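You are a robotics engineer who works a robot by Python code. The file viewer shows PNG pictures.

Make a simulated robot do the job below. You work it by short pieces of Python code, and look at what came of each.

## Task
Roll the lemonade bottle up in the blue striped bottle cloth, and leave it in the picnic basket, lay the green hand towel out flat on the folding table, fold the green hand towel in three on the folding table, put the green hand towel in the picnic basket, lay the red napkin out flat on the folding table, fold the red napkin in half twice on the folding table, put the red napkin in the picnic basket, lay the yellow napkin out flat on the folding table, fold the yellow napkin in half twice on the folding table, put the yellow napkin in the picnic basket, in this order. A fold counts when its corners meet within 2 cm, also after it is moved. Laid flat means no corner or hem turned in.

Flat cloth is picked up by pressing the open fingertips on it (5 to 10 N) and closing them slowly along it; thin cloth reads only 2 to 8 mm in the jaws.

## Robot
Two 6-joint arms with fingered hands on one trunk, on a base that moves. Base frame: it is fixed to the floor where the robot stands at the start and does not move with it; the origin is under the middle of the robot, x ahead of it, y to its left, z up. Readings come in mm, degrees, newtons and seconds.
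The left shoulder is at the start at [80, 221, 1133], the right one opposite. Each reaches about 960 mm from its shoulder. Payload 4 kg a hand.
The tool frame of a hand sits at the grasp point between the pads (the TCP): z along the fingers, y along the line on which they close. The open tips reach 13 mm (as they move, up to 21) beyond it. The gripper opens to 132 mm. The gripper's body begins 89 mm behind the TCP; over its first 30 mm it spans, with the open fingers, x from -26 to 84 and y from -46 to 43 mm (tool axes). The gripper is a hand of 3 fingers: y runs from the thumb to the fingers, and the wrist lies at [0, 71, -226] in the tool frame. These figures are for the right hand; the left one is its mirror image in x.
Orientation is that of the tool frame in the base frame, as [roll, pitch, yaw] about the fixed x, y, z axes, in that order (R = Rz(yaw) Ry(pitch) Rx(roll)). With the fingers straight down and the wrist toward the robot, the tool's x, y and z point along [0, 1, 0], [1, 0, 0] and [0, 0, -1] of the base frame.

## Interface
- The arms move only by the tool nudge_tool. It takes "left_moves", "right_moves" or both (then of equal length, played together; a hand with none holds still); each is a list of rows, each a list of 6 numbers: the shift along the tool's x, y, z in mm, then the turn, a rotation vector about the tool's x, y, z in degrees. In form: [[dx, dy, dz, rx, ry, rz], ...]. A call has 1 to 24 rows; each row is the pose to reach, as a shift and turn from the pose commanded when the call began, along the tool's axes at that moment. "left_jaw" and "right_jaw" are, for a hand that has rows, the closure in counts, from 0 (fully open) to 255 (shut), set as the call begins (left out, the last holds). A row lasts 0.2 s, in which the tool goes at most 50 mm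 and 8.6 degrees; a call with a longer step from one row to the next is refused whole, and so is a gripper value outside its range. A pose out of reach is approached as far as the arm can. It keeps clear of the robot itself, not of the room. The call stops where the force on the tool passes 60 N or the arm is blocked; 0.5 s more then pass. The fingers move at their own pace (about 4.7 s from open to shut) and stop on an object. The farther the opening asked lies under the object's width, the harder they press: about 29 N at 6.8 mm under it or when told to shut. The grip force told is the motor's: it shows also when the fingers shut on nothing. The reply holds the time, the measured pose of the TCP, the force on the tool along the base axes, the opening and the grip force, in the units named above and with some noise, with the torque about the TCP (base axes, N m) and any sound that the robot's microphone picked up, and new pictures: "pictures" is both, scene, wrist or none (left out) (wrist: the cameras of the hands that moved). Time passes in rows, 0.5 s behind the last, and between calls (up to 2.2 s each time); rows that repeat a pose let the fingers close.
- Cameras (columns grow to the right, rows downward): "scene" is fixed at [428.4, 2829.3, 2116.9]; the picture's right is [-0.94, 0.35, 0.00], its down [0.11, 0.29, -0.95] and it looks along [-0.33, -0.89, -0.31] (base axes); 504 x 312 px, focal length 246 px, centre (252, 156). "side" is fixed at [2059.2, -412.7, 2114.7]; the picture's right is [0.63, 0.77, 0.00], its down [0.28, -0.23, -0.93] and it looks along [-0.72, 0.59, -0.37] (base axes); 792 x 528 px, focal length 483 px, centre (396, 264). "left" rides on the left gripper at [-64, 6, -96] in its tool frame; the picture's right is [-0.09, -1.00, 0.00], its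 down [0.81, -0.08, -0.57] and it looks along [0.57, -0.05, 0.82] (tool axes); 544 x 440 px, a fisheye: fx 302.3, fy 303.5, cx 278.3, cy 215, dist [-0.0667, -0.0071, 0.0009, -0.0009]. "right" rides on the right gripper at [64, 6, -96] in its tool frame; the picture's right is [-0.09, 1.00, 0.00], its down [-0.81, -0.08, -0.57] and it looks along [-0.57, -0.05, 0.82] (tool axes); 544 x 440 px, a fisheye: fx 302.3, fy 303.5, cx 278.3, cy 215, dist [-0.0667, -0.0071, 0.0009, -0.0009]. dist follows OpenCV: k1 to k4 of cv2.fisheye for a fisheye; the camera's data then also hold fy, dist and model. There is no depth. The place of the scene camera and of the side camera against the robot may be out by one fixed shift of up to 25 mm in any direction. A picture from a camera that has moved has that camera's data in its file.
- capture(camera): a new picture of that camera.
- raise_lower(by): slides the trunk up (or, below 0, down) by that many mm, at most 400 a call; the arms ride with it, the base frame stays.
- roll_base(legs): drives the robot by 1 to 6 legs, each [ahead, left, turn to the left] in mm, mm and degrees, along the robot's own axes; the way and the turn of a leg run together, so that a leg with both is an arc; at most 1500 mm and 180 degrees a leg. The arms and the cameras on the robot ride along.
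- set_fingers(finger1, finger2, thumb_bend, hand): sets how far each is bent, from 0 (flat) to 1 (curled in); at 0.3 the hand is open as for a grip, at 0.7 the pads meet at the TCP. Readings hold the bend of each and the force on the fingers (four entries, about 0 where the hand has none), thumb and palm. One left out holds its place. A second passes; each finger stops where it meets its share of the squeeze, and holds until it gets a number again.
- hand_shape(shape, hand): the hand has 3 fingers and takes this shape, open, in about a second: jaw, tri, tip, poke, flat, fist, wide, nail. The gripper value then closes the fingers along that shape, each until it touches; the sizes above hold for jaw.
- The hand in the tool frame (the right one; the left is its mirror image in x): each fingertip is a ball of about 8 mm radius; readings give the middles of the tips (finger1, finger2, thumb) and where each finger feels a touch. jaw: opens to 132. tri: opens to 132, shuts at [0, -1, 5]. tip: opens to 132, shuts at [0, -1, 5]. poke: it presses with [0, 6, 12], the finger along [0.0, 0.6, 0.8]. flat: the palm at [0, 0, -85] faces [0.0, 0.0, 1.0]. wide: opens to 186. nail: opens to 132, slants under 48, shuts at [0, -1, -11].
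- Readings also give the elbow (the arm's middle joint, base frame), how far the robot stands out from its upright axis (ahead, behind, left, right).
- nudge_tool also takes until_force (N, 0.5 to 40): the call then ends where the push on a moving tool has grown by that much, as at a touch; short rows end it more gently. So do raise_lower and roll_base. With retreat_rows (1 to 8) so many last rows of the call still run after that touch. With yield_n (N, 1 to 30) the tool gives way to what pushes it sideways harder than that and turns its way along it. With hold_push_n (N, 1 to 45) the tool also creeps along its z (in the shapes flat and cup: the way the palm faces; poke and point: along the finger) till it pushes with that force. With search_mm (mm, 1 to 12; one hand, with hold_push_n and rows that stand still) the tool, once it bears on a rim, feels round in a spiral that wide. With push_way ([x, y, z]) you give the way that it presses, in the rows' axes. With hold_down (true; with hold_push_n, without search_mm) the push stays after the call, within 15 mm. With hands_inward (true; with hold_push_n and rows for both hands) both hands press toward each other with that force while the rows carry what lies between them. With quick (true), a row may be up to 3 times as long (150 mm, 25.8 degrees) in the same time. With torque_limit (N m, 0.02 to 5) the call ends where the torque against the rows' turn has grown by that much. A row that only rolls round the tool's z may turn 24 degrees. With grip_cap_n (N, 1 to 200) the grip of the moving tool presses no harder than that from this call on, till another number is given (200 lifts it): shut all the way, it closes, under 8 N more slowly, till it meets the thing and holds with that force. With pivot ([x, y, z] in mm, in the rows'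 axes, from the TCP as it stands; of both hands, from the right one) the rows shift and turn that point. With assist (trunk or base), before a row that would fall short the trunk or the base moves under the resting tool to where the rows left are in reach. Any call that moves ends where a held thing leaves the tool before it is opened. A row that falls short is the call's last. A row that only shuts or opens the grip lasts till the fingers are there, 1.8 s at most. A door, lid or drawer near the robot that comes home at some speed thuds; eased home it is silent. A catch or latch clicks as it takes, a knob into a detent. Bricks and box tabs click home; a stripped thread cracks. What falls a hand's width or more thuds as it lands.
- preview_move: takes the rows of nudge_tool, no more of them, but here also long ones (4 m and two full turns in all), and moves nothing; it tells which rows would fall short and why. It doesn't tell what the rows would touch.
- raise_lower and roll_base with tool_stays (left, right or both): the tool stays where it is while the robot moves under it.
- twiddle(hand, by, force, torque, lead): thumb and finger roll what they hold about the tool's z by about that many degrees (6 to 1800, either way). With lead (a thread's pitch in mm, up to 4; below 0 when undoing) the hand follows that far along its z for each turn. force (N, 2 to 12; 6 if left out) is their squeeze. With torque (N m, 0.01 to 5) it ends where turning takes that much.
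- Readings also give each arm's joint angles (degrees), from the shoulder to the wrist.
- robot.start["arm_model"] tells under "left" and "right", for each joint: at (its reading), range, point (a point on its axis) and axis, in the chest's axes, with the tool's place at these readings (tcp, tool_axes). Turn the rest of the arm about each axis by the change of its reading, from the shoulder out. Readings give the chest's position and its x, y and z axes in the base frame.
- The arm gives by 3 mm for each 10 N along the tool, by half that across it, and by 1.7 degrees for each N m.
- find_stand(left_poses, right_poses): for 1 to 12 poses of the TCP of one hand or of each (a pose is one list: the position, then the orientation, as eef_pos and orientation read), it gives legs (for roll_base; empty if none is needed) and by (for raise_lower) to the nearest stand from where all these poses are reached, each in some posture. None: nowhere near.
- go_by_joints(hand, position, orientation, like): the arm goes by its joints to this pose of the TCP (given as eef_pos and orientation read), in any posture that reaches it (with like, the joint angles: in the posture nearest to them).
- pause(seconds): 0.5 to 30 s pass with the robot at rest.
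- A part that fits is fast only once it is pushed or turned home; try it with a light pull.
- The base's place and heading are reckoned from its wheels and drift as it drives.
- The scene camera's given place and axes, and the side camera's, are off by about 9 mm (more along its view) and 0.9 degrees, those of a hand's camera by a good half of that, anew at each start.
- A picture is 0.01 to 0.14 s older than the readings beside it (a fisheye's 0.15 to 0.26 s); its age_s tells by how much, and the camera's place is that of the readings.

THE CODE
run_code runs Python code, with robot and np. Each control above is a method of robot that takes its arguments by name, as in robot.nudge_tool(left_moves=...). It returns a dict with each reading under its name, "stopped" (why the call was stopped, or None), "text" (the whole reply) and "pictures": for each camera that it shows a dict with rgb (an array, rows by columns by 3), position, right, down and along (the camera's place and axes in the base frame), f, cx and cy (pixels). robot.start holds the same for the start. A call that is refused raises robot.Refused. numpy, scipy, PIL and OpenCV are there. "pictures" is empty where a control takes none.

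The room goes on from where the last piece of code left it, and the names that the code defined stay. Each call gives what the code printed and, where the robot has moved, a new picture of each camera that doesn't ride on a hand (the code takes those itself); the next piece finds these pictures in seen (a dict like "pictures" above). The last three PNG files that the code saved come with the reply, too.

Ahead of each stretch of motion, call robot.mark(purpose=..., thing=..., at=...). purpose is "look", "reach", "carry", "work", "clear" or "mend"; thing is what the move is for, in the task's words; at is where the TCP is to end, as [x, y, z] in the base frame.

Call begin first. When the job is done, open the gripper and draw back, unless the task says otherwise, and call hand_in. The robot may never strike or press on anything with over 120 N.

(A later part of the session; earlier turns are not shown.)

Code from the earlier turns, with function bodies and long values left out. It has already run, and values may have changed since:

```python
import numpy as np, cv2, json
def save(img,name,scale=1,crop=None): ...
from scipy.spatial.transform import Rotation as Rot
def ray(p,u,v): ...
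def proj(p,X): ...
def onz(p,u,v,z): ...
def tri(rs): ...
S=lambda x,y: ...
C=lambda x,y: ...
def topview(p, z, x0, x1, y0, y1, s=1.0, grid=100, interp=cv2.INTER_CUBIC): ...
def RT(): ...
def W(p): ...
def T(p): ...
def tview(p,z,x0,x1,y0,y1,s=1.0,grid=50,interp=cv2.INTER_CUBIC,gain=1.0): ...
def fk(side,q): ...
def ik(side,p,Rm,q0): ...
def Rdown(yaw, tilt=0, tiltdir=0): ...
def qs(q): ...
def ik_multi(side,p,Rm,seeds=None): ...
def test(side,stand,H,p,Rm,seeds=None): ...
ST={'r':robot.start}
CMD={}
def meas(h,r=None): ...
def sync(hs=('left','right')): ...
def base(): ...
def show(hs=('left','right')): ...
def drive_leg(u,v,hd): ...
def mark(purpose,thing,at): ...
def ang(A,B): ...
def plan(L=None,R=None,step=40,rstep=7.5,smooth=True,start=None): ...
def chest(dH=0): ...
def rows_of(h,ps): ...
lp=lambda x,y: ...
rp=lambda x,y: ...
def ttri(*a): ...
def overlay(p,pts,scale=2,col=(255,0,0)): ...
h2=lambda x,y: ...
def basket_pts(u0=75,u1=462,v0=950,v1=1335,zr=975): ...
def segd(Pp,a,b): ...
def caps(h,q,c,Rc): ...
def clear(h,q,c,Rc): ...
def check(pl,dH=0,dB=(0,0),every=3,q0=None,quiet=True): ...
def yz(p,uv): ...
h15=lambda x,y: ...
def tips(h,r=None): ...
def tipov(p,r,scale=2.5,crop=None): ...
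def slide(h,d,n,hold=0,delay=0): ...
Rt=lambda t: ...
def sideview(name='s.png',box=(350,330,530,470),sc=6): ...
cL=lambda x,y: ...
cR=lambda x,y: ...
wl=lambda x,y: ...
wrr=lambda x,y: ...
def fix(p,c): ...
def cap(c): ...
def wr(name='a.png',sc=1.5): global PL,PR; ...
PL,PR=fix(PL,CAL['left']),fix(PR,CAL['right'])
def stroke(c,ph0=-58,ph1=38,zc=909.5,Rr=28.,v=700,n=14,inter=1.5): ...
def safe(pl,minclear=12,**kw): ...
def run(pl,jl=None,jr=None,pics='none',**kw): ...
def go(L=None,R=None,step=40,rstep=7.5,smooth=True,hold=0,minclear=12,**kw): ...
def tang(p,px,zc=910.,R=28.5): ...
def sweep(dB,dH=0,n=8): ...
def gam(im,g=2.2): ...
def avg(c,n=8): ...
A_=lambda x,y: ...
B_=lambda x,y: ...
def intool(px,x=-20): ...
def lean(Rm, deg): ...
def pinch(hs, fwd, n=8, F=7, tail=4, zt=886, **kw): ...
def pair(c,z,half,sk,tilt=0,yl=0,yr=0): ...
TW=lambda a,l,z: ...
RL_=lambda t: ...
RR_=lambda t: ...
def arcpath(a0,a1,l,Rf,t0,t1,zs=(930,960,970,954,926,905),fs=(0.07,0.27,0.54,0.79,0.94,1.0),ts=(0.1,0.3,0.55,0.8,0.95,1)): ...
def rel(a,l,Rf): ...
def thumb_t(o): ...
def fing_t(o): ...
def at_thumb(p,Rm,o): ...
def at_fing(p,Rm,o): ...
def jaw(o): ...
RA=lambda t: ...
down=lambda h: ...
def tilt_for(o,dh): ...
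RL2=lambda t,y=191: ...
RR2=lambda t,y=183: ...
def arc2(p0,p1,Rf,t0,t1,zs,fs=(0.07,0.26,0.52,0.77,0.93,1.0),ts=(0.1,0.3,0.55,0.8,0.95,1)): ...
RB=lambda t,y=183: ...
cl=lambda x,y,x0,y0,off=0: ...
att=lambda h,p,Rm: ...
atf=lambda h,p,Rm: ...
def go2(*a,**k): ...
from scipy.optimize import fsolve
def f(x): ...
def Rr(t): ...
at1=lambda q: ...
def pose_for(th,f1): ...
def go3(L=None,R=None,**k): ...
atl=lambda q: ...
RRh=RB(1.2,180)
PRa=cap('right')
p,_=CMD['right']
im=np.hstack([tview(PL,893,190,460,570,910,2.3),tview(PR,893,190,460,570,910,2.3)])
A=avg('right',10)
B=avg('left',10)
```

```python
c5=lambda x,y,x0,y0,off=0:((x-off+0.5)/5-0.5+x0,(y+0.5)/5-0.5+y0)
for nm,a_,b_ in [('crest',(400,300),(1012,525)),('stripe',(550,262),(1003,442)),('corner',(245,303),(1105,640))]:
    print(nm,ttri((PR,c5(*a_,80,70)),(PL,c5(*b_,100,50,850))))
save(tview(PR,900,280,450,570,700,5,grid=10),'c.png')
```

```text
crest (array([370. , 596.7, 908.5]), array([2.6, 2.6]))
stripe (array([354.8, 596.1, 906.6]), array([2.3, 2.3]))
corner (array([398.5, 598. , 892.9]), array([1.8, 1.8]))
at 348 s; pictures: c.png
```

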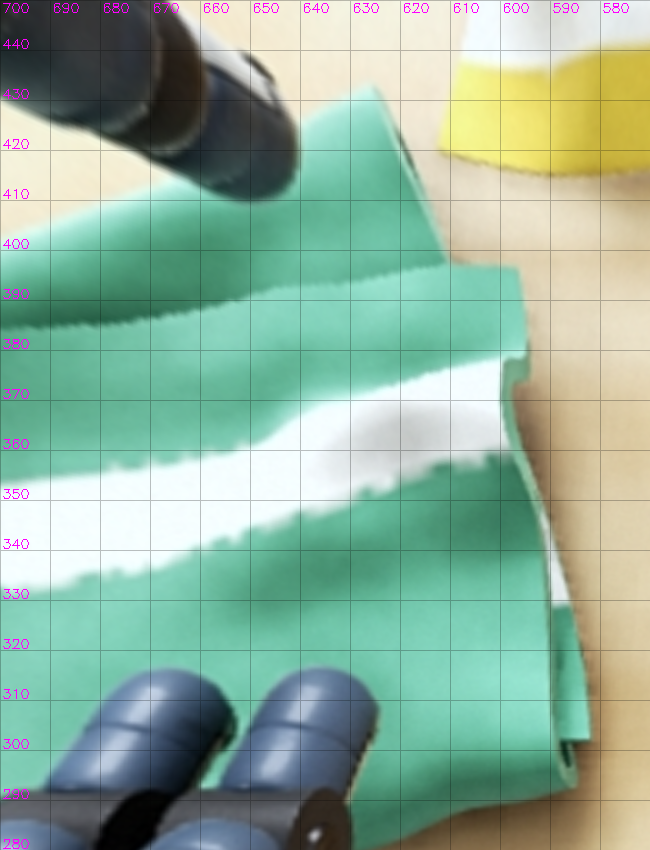

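```python
mark('mend','green hand towel',[374,614,909])
ST['r']=robot.set_fingers(finger1=0.47,finger2=0.47,thumb_bend=0.67,hand='right'); tl=np.array(ST['r']['right_fingertips']); print(tl)
RRh=RB(0,182)
att=lambda q:(np.array(q,float)-RRh@tl[2],RRh)
go(R=[att((388,614,920)),att((387,614,904))],step=[25,5],minclear=-14); show(['right']); print(tips('right'))
wr('b.png')
ST['r']=robot.set_fingers(finger1=0.76,finger2=0.76,hand='right'); show(['right']); print(tips('right'))
wr()
save(tview(PR,895,270,460,570,720,4),'c.png')
```

```text
[[ 12.2  46.2   4.9]
 [-12.2  45.9   5. ]
 [ -0.1 -14.2   3.9]]
right rows 6 worst 11.6@2 maxjump 7 end [-7, 14, 91, -6, -64, -172] clear 92 hand/table
  arm-arm 88 fore/fore
Traceback (most recent call last):
  File "code128", line 5, in <module>
    go(R=[att((388,614,920)),att((387,614,904))],step=[25,5],minclear=-14); show(['right']); print(tips('right'))
    ~~^^^^^^^^^^^^^^^^^^^^^^^^^^^^^^^^^^^^^^^^^^^^^^^^^^^^^^^^^^^^^^^^^^^^
  File "code32", line 33, in go
    return run(safe(pl,minclear),**kw)
               ~~~~^^^^^^^^^^^^^
  File "code32", line 11, in safe
    if float(w[w.index('worst')+1].split('@')[0])>2.5 or float(w[w.index('clear')+1])<minclear or float(w[w.index('maxjump')+1])>28: raise RuntimeError('plan not ok')
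                                                                                                                                     ^^^^^^^^^^^^^^^^^^^^^^^^^^^^^^^^^
RuntimeError: plan not ok
at 350 s; pictures: scene, side
```

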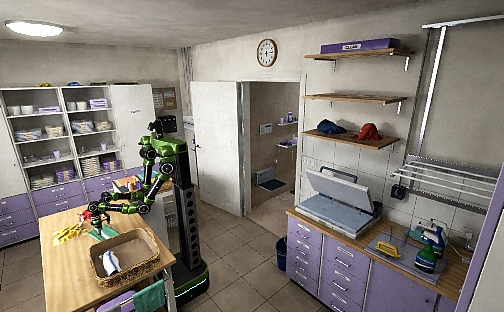

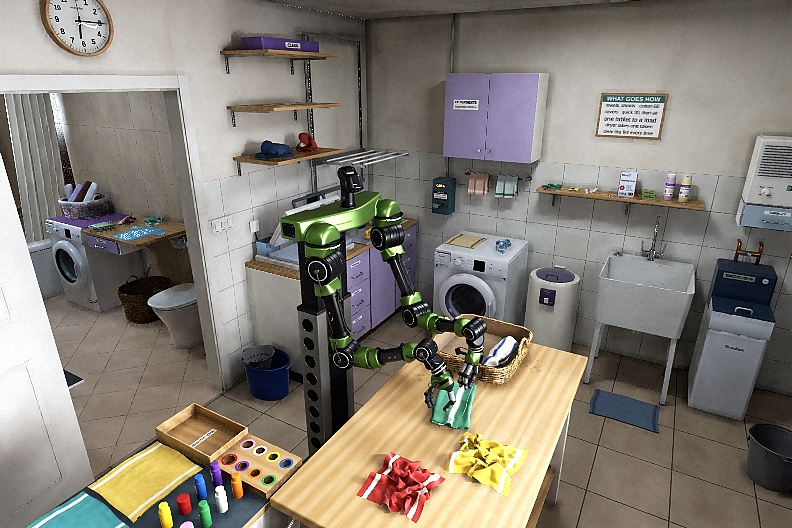

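```python
RRh=Rot.from_euler('x',-3,degrees=True).as_matrix()@RB(0,179.5)
go(R=[att((388,614,920)),att((387,614,904.2))],step=[25,5],minclear=-14); show(['right']); print(tips('right'))
wr('b.png')
ST['r']=robot.set_fingers(finger1=0.76,finger2=0.76,hand='right'); show(['right']); print(tips('right'))
wr()
save(tview(PR,895,270,460,570,720,4),'c.png')
```

```text
right rows 6 worst 0.0@3 maxjump 7 end [-8, 14, 90, -9, -65, -171] clear 93 hand/table
  arm-arm 81 fore/fore
right p [373.1 613.9 908.5] z [-0.0, -0.05, -1.0] yaw 180 F [0.4 0.2 0.7] open 46.4 grip 0.1 ff [0.0, 0.1, 0.0, 0.0, 0.1, 0.0] q [-8, 14, 91, -9, -65, -171]
  >> ["right joints allow a turn about the tool's z of: [110.0, 0.0]", 'stops so far: 1']
[[326.9 601.7 904.2]
 [327.3 626.1 902.9]
 [387.3 613.7 904.6]]
right p [373.  613.9 908.7] z [0.0, -0.05, -1.0] yaw 180 F [-0.5  0.2  1.4] open 11.8 grip 0.1 ff [0.0, 0.1, 0.0, 0.0, 0.0, 0.0] q [-8, 14, 91, -9, -65, -171]
  >> ['stops so far: 1']
[[368.2 602.  908.1]
 [368.  626.3 907.4]
 [392.1 613.1 903.8]]
at 353 s; pictures: scene, side, b.png, a.png, c.png
```

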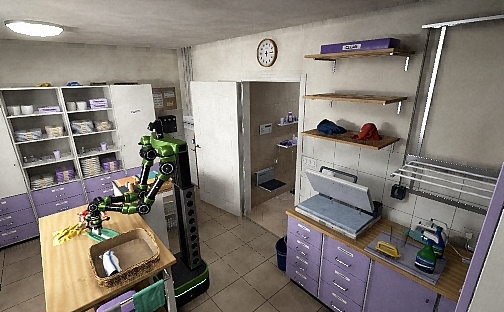

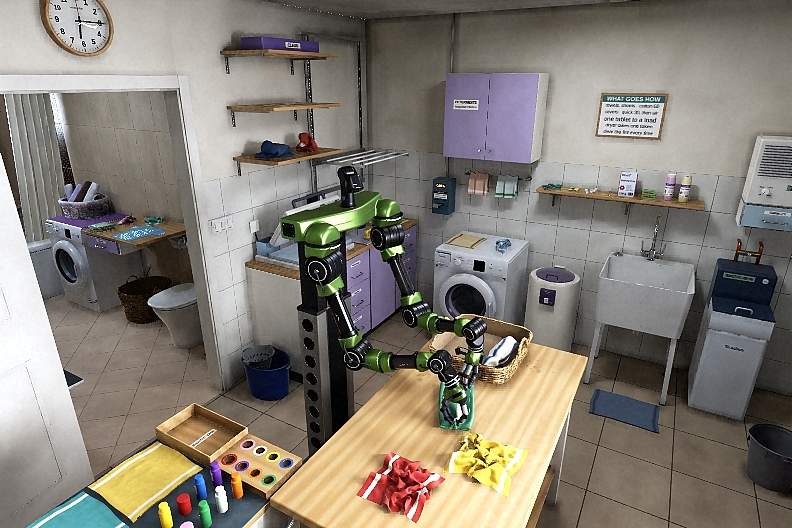

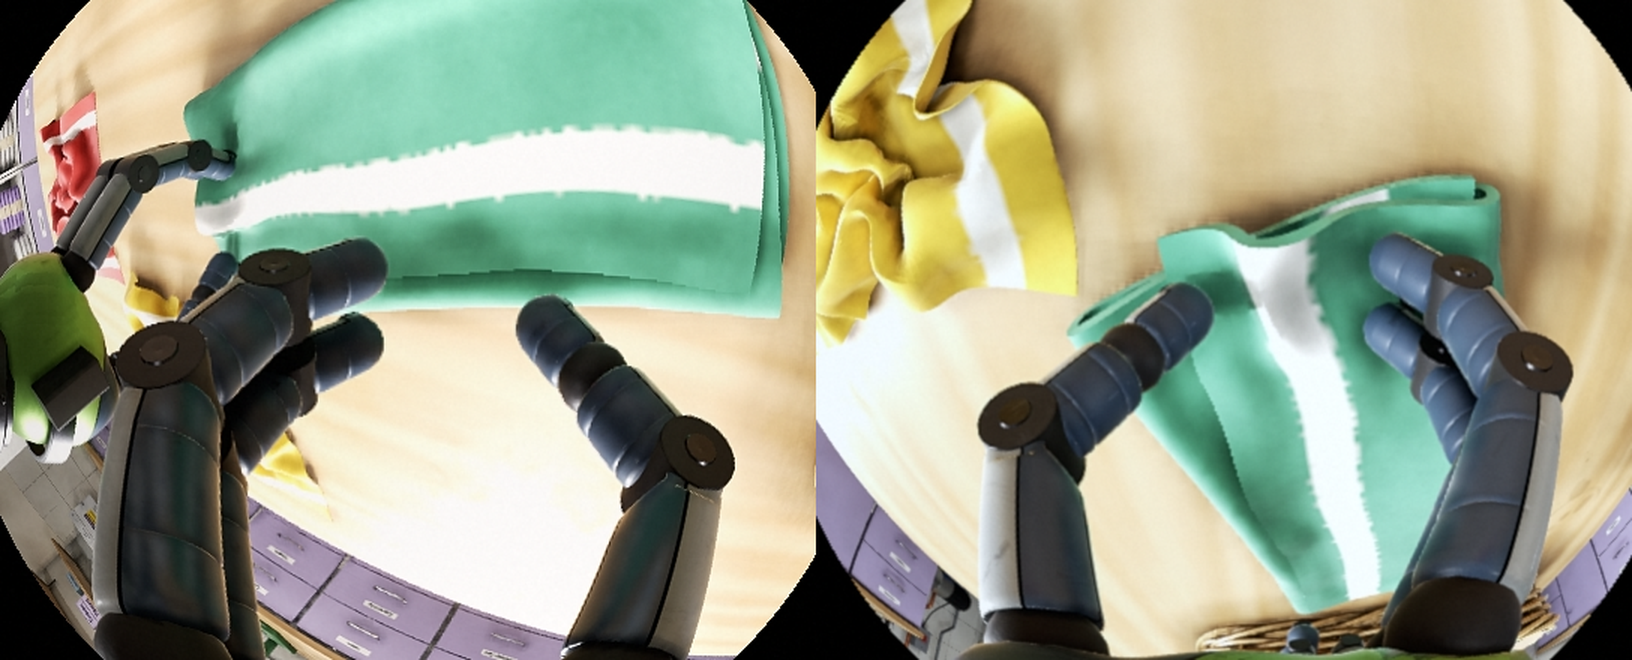

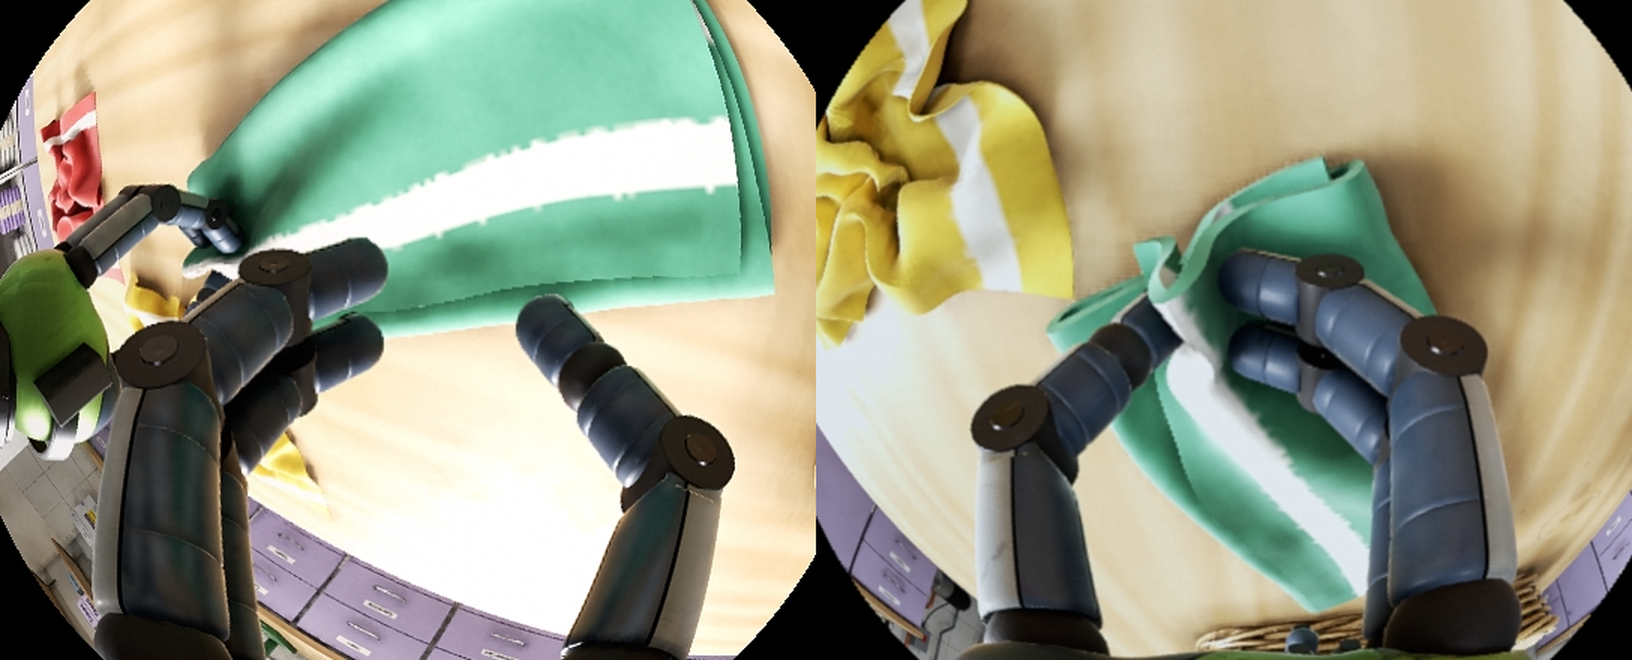

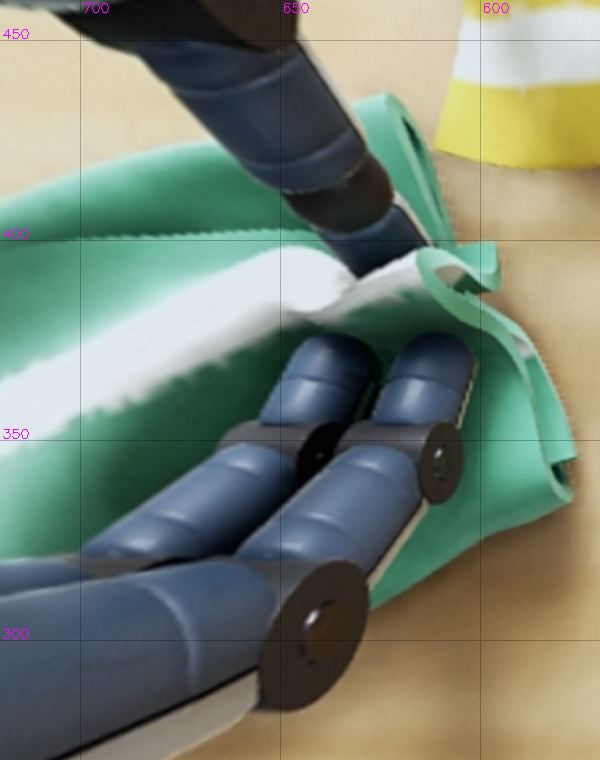

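```python
sync(['right']); tl=np.array(ST['r']['right_fingertips']); tp=tips('right')[2]
RRh=Rot.from_euler('x',-2,degrees=True).as_matrix()@RB(-1.5,179.5)
mark('mend','green hand towel',[373,614,904])
go(R=[(np.array([tp[0],tp[1],898.3])-RRh@tl[2],RRh)],step=3,minclear=-14); show(['right']); print(tips('right'))
ST['r']=robot.set_fingers(finger1=0.47,finger2=0.47,hand='right'); show(['right']); print(tips('right'))
wr()
im=np.hstack([tview(PL,893,190,460,550,910,2.2),tview(PR,893,190,460,550,910,2.2)]); save(im,'c.png')
```

```text
right rows 2 worst 0.0@0 maxjump 1 end [-8, 15, 89, -7, -66, -171] clear 89 hand/table
  arm-arm 87 fore/fore
right p [373.  614.3 905.2] z [-0.02, -0.03, -1.0] yaw 179 F [0.2 0.2 3.4] open 11.3 grip 0.1 ff [0.1, 0.0, 0.0, 0.0, 0.0, 0.0] q [-8, 14, 90, -8, -66, -171]
  >> ["right joints allow a turn about the tool's z of: [110.0, 0.0]", 'stops so far: 1']
[[369.5 602.  905.7]
 [369.  625.9 904. ]
 [392.9 613.8 899.7]]
right p [373.1 613.9 904. ] z [-0.03, -0.03, -1.0] yaw 179 F [1.4 0.5 2.5] open 45.0 grip 0.1 ff [0.1, 0.0, 0.1, 0.0, 0.0, 0.0] q [-8, 14, 90, -8, -66, -171]
  >> ['stops so far: 1']
[[327.7 602.6 900.7]
 [329.3 626.9 900.1]
 [386.7 613.9 900.1]]
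at 355 s; pictures: scene, side, a.png, c.png
```

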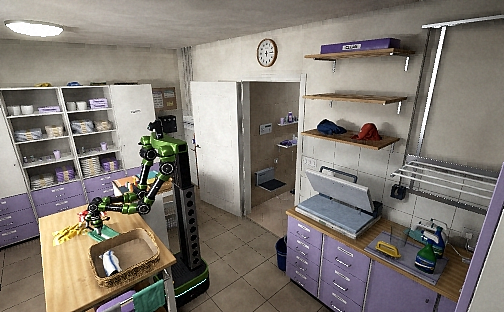

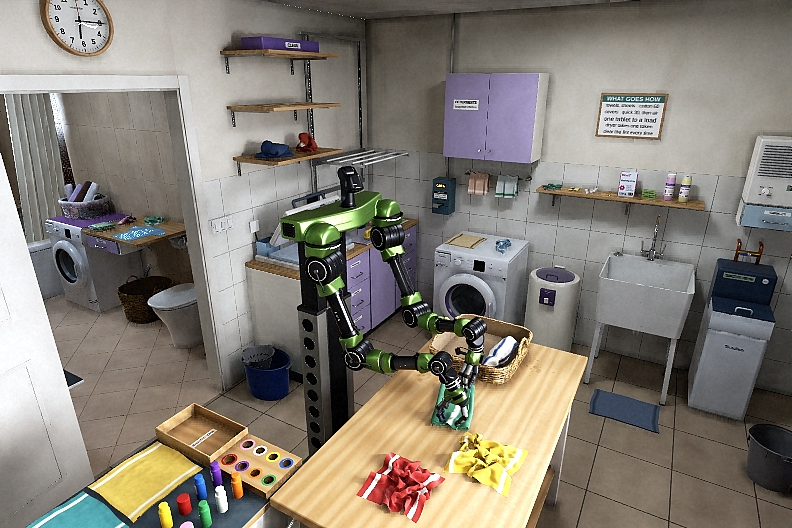

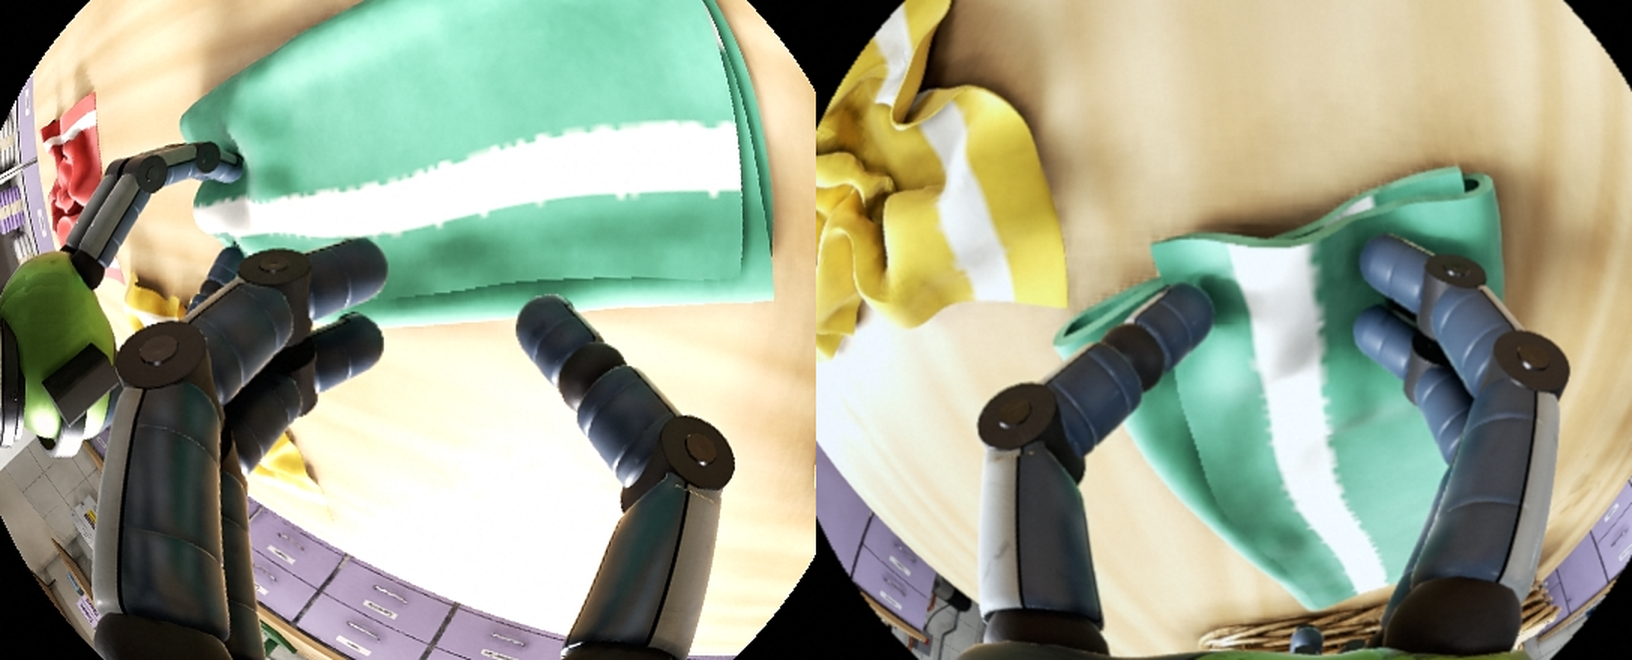

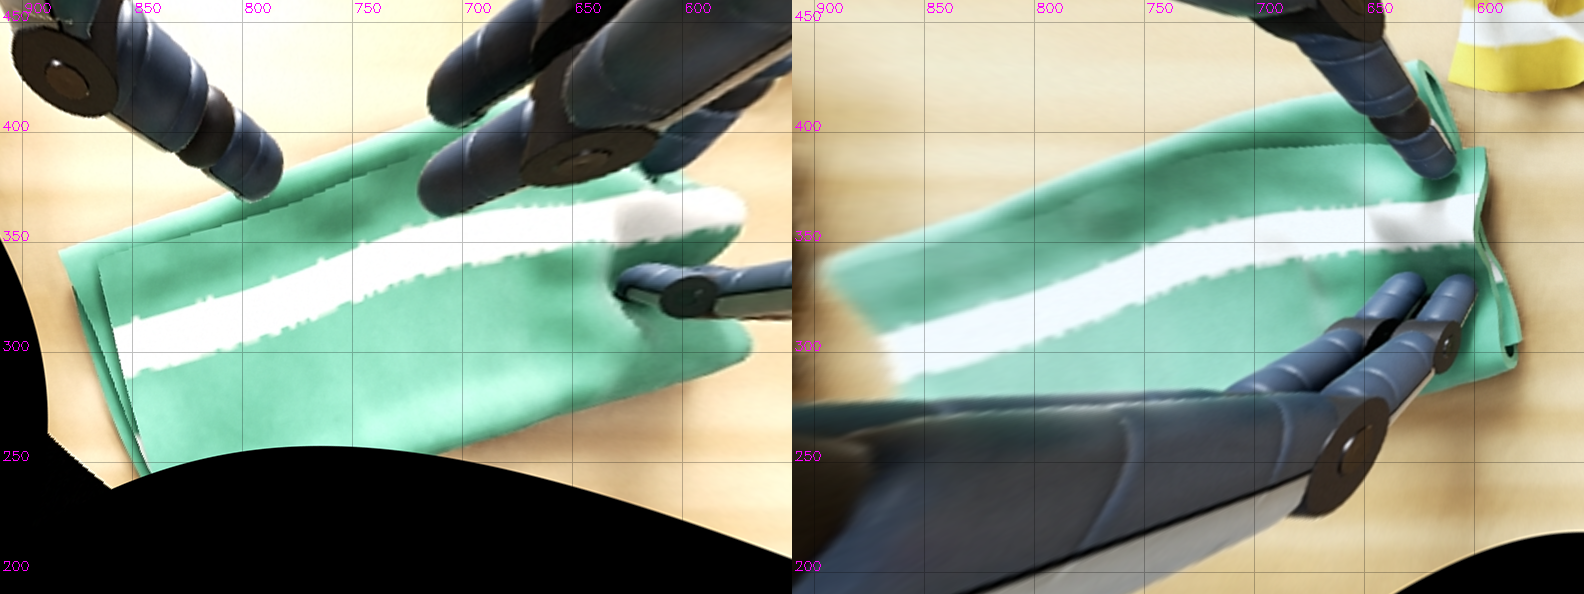

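```python
sync(['right']); p,Rm=CMD['right']; p=p-[0,0,1.2]
c0=np.array([272,855,0.])
wp=[]
for a_ in(-4,-8,-12,-16):
    Q=Rot.from_euler('z',a_,degrees=True).as_matrix(); wp.append((c0+Q@(p-c0)+[0,-0.15*abs(a_),0],Q@Rm))
print([np.round(w[0]) for w in wp])
mark('mend','green hand towel',wp[-1][0])
go(R=wp,step=12,minclear=-14); show(['right']); print(tips('right'))
p,Rm=CMD['right']
go3(R=[(p+[0,0,24],Rm)],step=8,minclear=-14)
wr()
im=np.hstack([tview(PL,893,170,420,550,910,2.2),tview(PR,893,170,420,550,910,2.2)]); save(im,'c.png')
```

```text
[array([356., 607., 903.]), array([339., 601., 903.]), array([321., 596., 903.]), array([303., 593., 903.])]
right rows 7 worst 0.0@4 maxjump 2 end [-8, 5, 102, -18, -72, -155] clear 88 hand/table
  arm-arm 93 fore/fore
right p [302.  592.5 903.3] z [-0.04, -0.03, -1.0] yaw 163 F [ 1.5 -0.3  2.6] open 45.0 grip 0.1 ff [0.0, 0.0, 0.0, 0.0, 0.0, 0.1] q [-8, 4, 102, -18, -72, -155]
  >> ["right joints allow a turn about the tool's z of: [80.0, -10.0]", 'stops so far: 1']
[[255.2 594.  900.1]
 [263.3 616.9 899.3]
 [315.1 588.8 899.4]]
right rows 3 worst 0.0@0 maxjump 1 end [-8, 6, 105, -17, -76, -156] clear 96 hand/table
  arm-arm 105 fore/fore
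STOPPED stopped in row 3 (right hand): the held thing left the tool; the commanded pose is now the measured one
left p [348.8 770.  963.3] z [-0.06, -0.47, -0.88] yaw -98 F [-0.5  1.3 -0.8] open 37.9 grip 0.1 ff [0.0, 0.0, 0.0, 0.0, 0.1, 0.0] q [-20, 28, 80, -12, -110, -82]
right p [302.2 593.4 926.4] z [-0.04, -0.03, -1.0] yaw 164 F [-0.4 -0.4 -0.1] open 45.6 grip 0.0 ff [0.0, 0.0, 0.0, 0.1, 0.0, 0.0] q [-9, 5, 105, -18, -76, -156]
  >> ["right joints allow a turn about the tool's z of: [70.0, -10.0]", 'stops so far: 1', 'stopped in row 3 (right hand): the held thing left the tool; the commanded pose is now the measured one']
right rows 1 worst 0.0@0 maxjump 0 end [-8, 6, 105, -17, -76, -156] clear 112 hand/table
  arm-arm 105 fore/fore
at 359 s; pictures: scene, side, a.png, c.png
```

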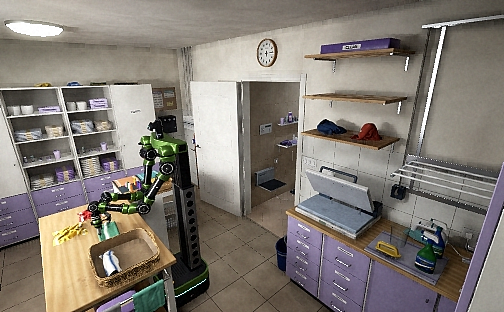

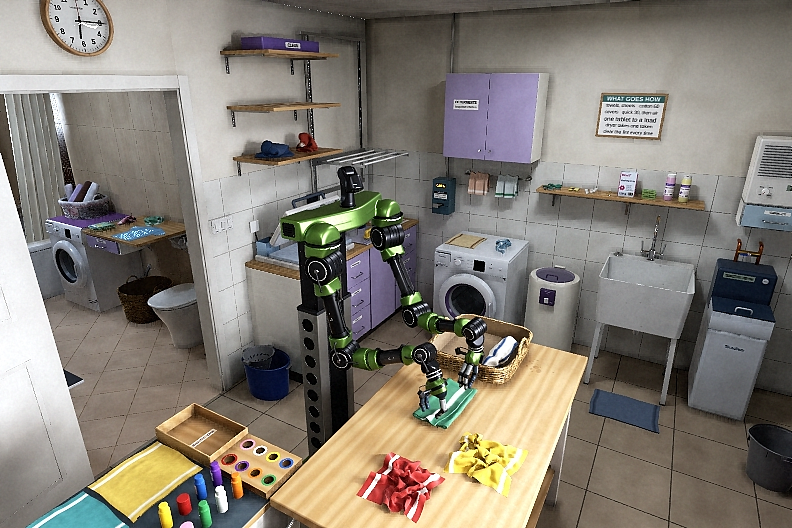

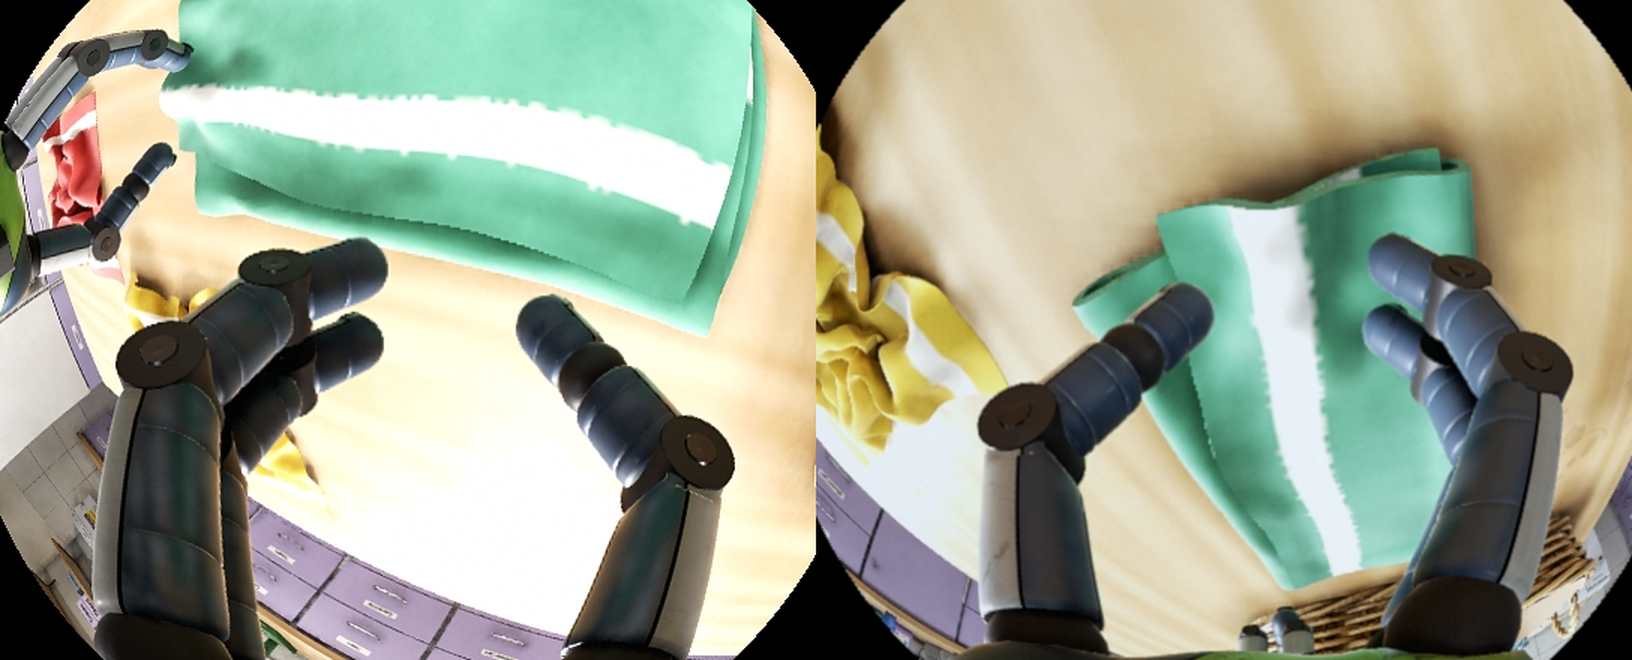

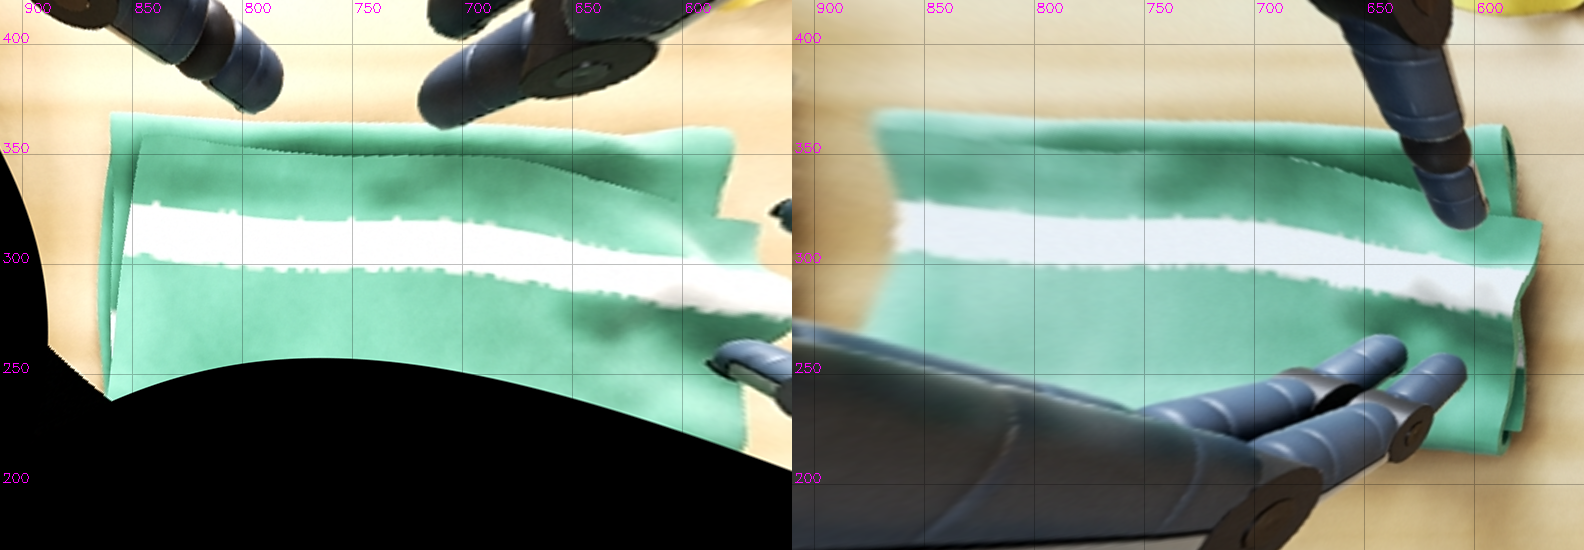

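```python
mark('mend','green hand towel',[270,599,905])
ST['r']=robot.set_fingers(finger1=0.68,finger2=0.68,thumb_bend=0.47,hand='right'); tl=np.array(ST['r']['right_fingertips']); print(tl)
fm=tl[:2].mean(0)
t=fsolve(lambda t:((tl[2]-fm)@RB(t[0],172).T)[2]-6.5,[4])[0]; RRh=RB(t,172); print(t)
atf=lambda q:(np.array(q,float)-RRh@fm,RRh)
go(R=[atf((257,602,915)),atf((257,602,899.0))],step=[12,4],minclear=-14); show(['right']); print(tips('right'))
wr('b.png')
ST['r']=robot.set_fingers(thumb_bend=0.81,hand='right'); show(['right']); print(tips('right'))
wr()
save(tview(PR,893,190,400,550,720,3.5),'c.png')
```

```text
[[ 12.1  12.1   5. ]
 [-12.   12.1   5.4]
 [ -0.2 -47.4   3.6]]
4.7290888167857705
right rows 7 worst 0.0@0 maxjump 4 end [-9, -5, 111, -14, -64, -161] clear 90 hand/table
  arm-arm 114 fore/fore
right p [268.6 600.5 906. ] z [0.08, -0.01, -1.0] yaw 172 F [ 0.5 -1.   1. ] open 44.3 grip 0.1 ff [0.1, 0.1, 0.0, 0.0, 0.0, 0.1] q [-9, -5, 112, -14, -64, -161]
  >> ["right joints allow a turn about the tool's z of: [90.0, 0.0]", 'stops so far: 1']
[[256.9 590.2 900.1]
 [258.7 614.  899.6]
 [315.7 594.2 906.4]]
right p [269.  600.6 906. ] z [0.08, -0.01, -1.0] yaw 172 F [ 1.4 -0.9  2.3] open 6.2 grip 0.1 ff [0.0, 0.2, 0.1, 0.0, 0.0, 0.0] q [-9, -5, 112, -14, -64, -161]
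  >> ['stops so far: 1']
[[253.3 591.4 899.1]
 [256.  614.4 898.9]
 [269.8 601.1 907. ]]
at 363 s; pictures: scene, side, b.png, a.png, c.png
```

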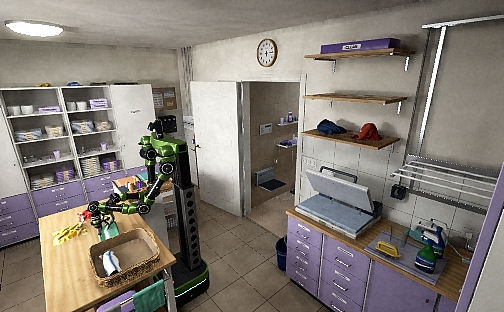

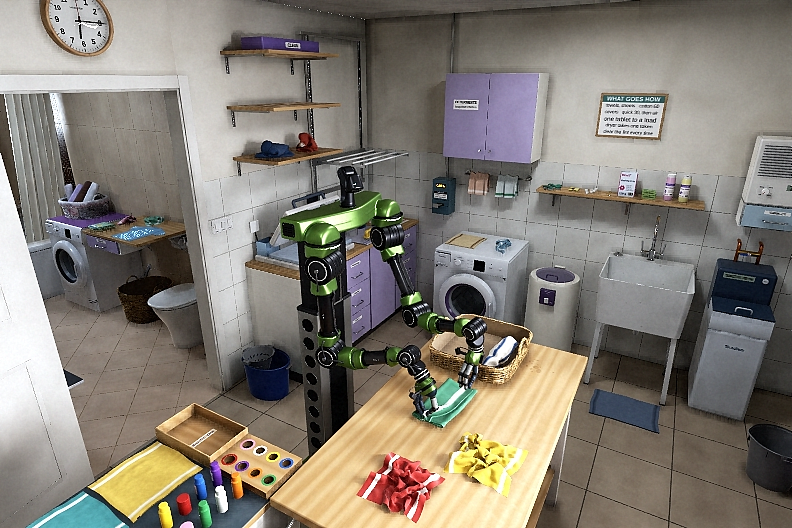

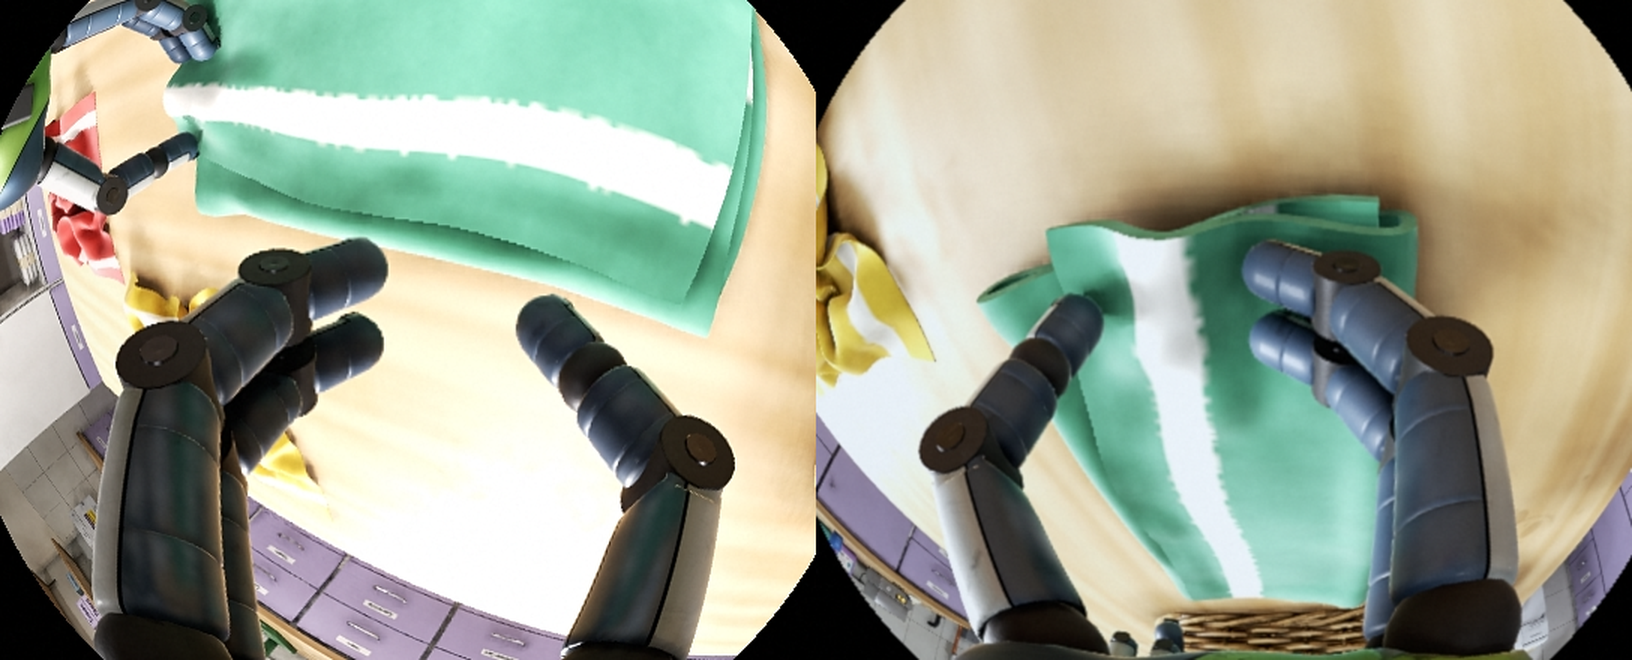

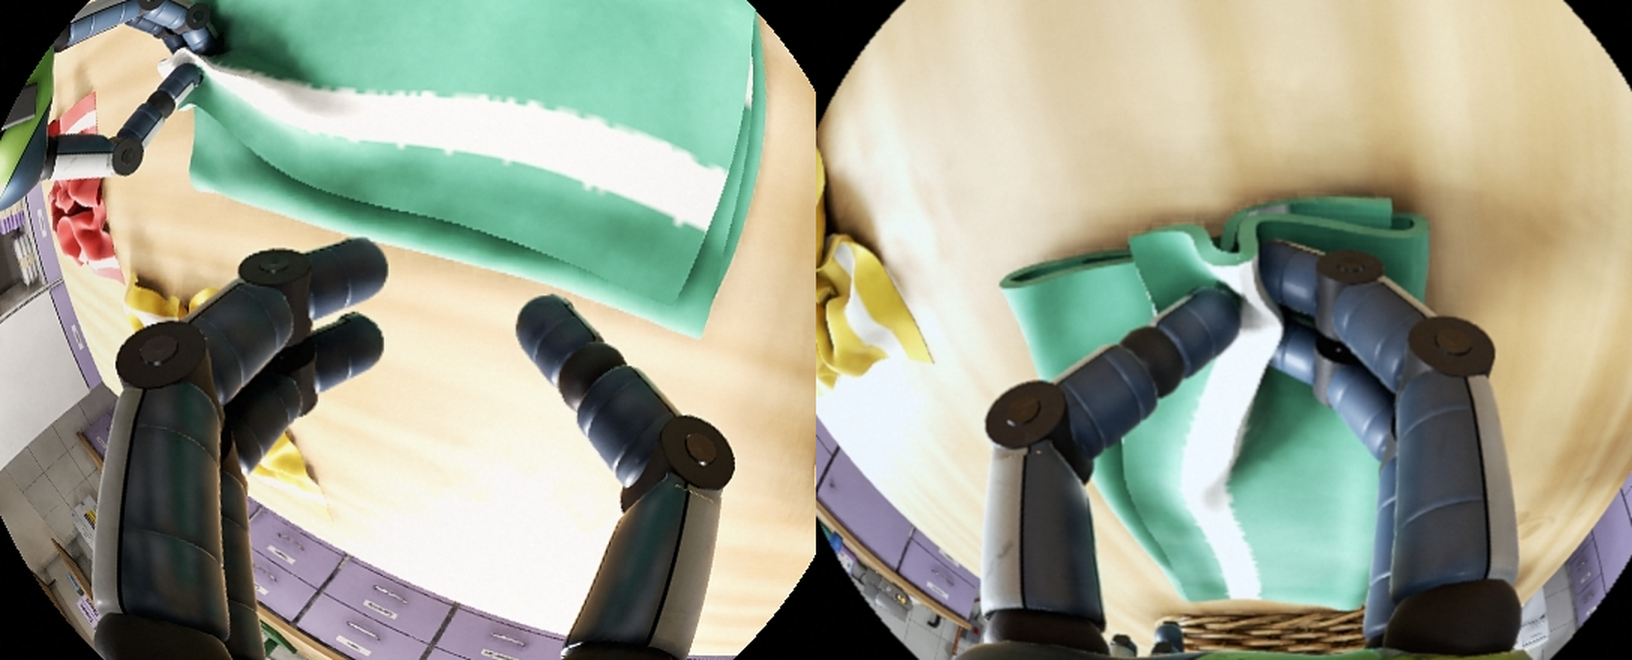

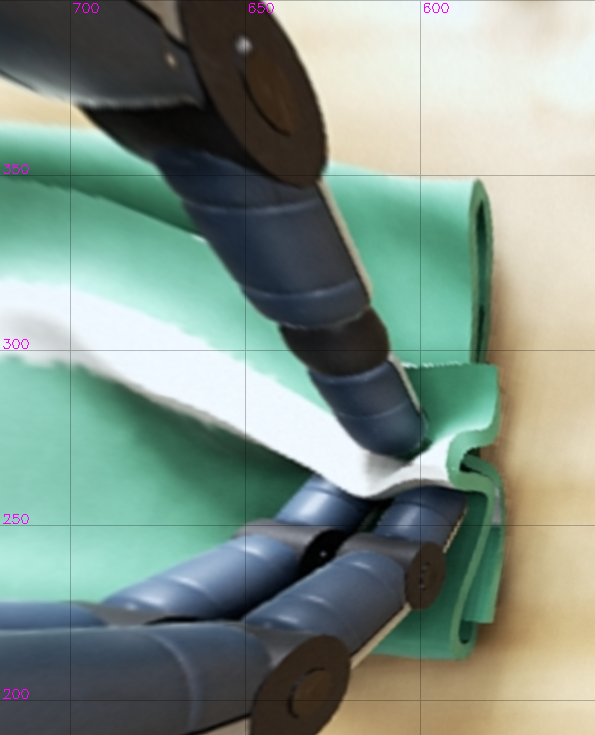

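```python
sync(['right']); p,_=CMD['right']
mark('mend','green hand towel',p+[3,2,16])
go3(R=[(p+[3,2,16],RRh)],step=5,minclear=-14); show(['right'])
wr(); save(avg('right',8),'b.png',4,(100,90,440,260))
save(tview(PR,893,190,400,550,720,3.5),'c.png')
```

```text
right rows 4 worst 0.0@2 maxjump 1 end [-9, -4, 113, -13, -66, -162] clear 95 hand/table
  arm-arm 128 fore/fore
right p [271.9 602.1 920.6] z [0.08, -0.01, -1.0] yaw 172 F [-0.1 -0.5 -1.1] open 6.0 grip 0.0 ff [0.0, 0.0, 0.0, 0.0, 0.1, 0.0] q [-9, -4, 113, -14, -66, -162]
  >> ["right joints allow a turn about the tool's z of: [90.0, 0.0]", 'stops so far: 1']
at 364 s; pictures: scene, side, a.png, b.png, c.png
```

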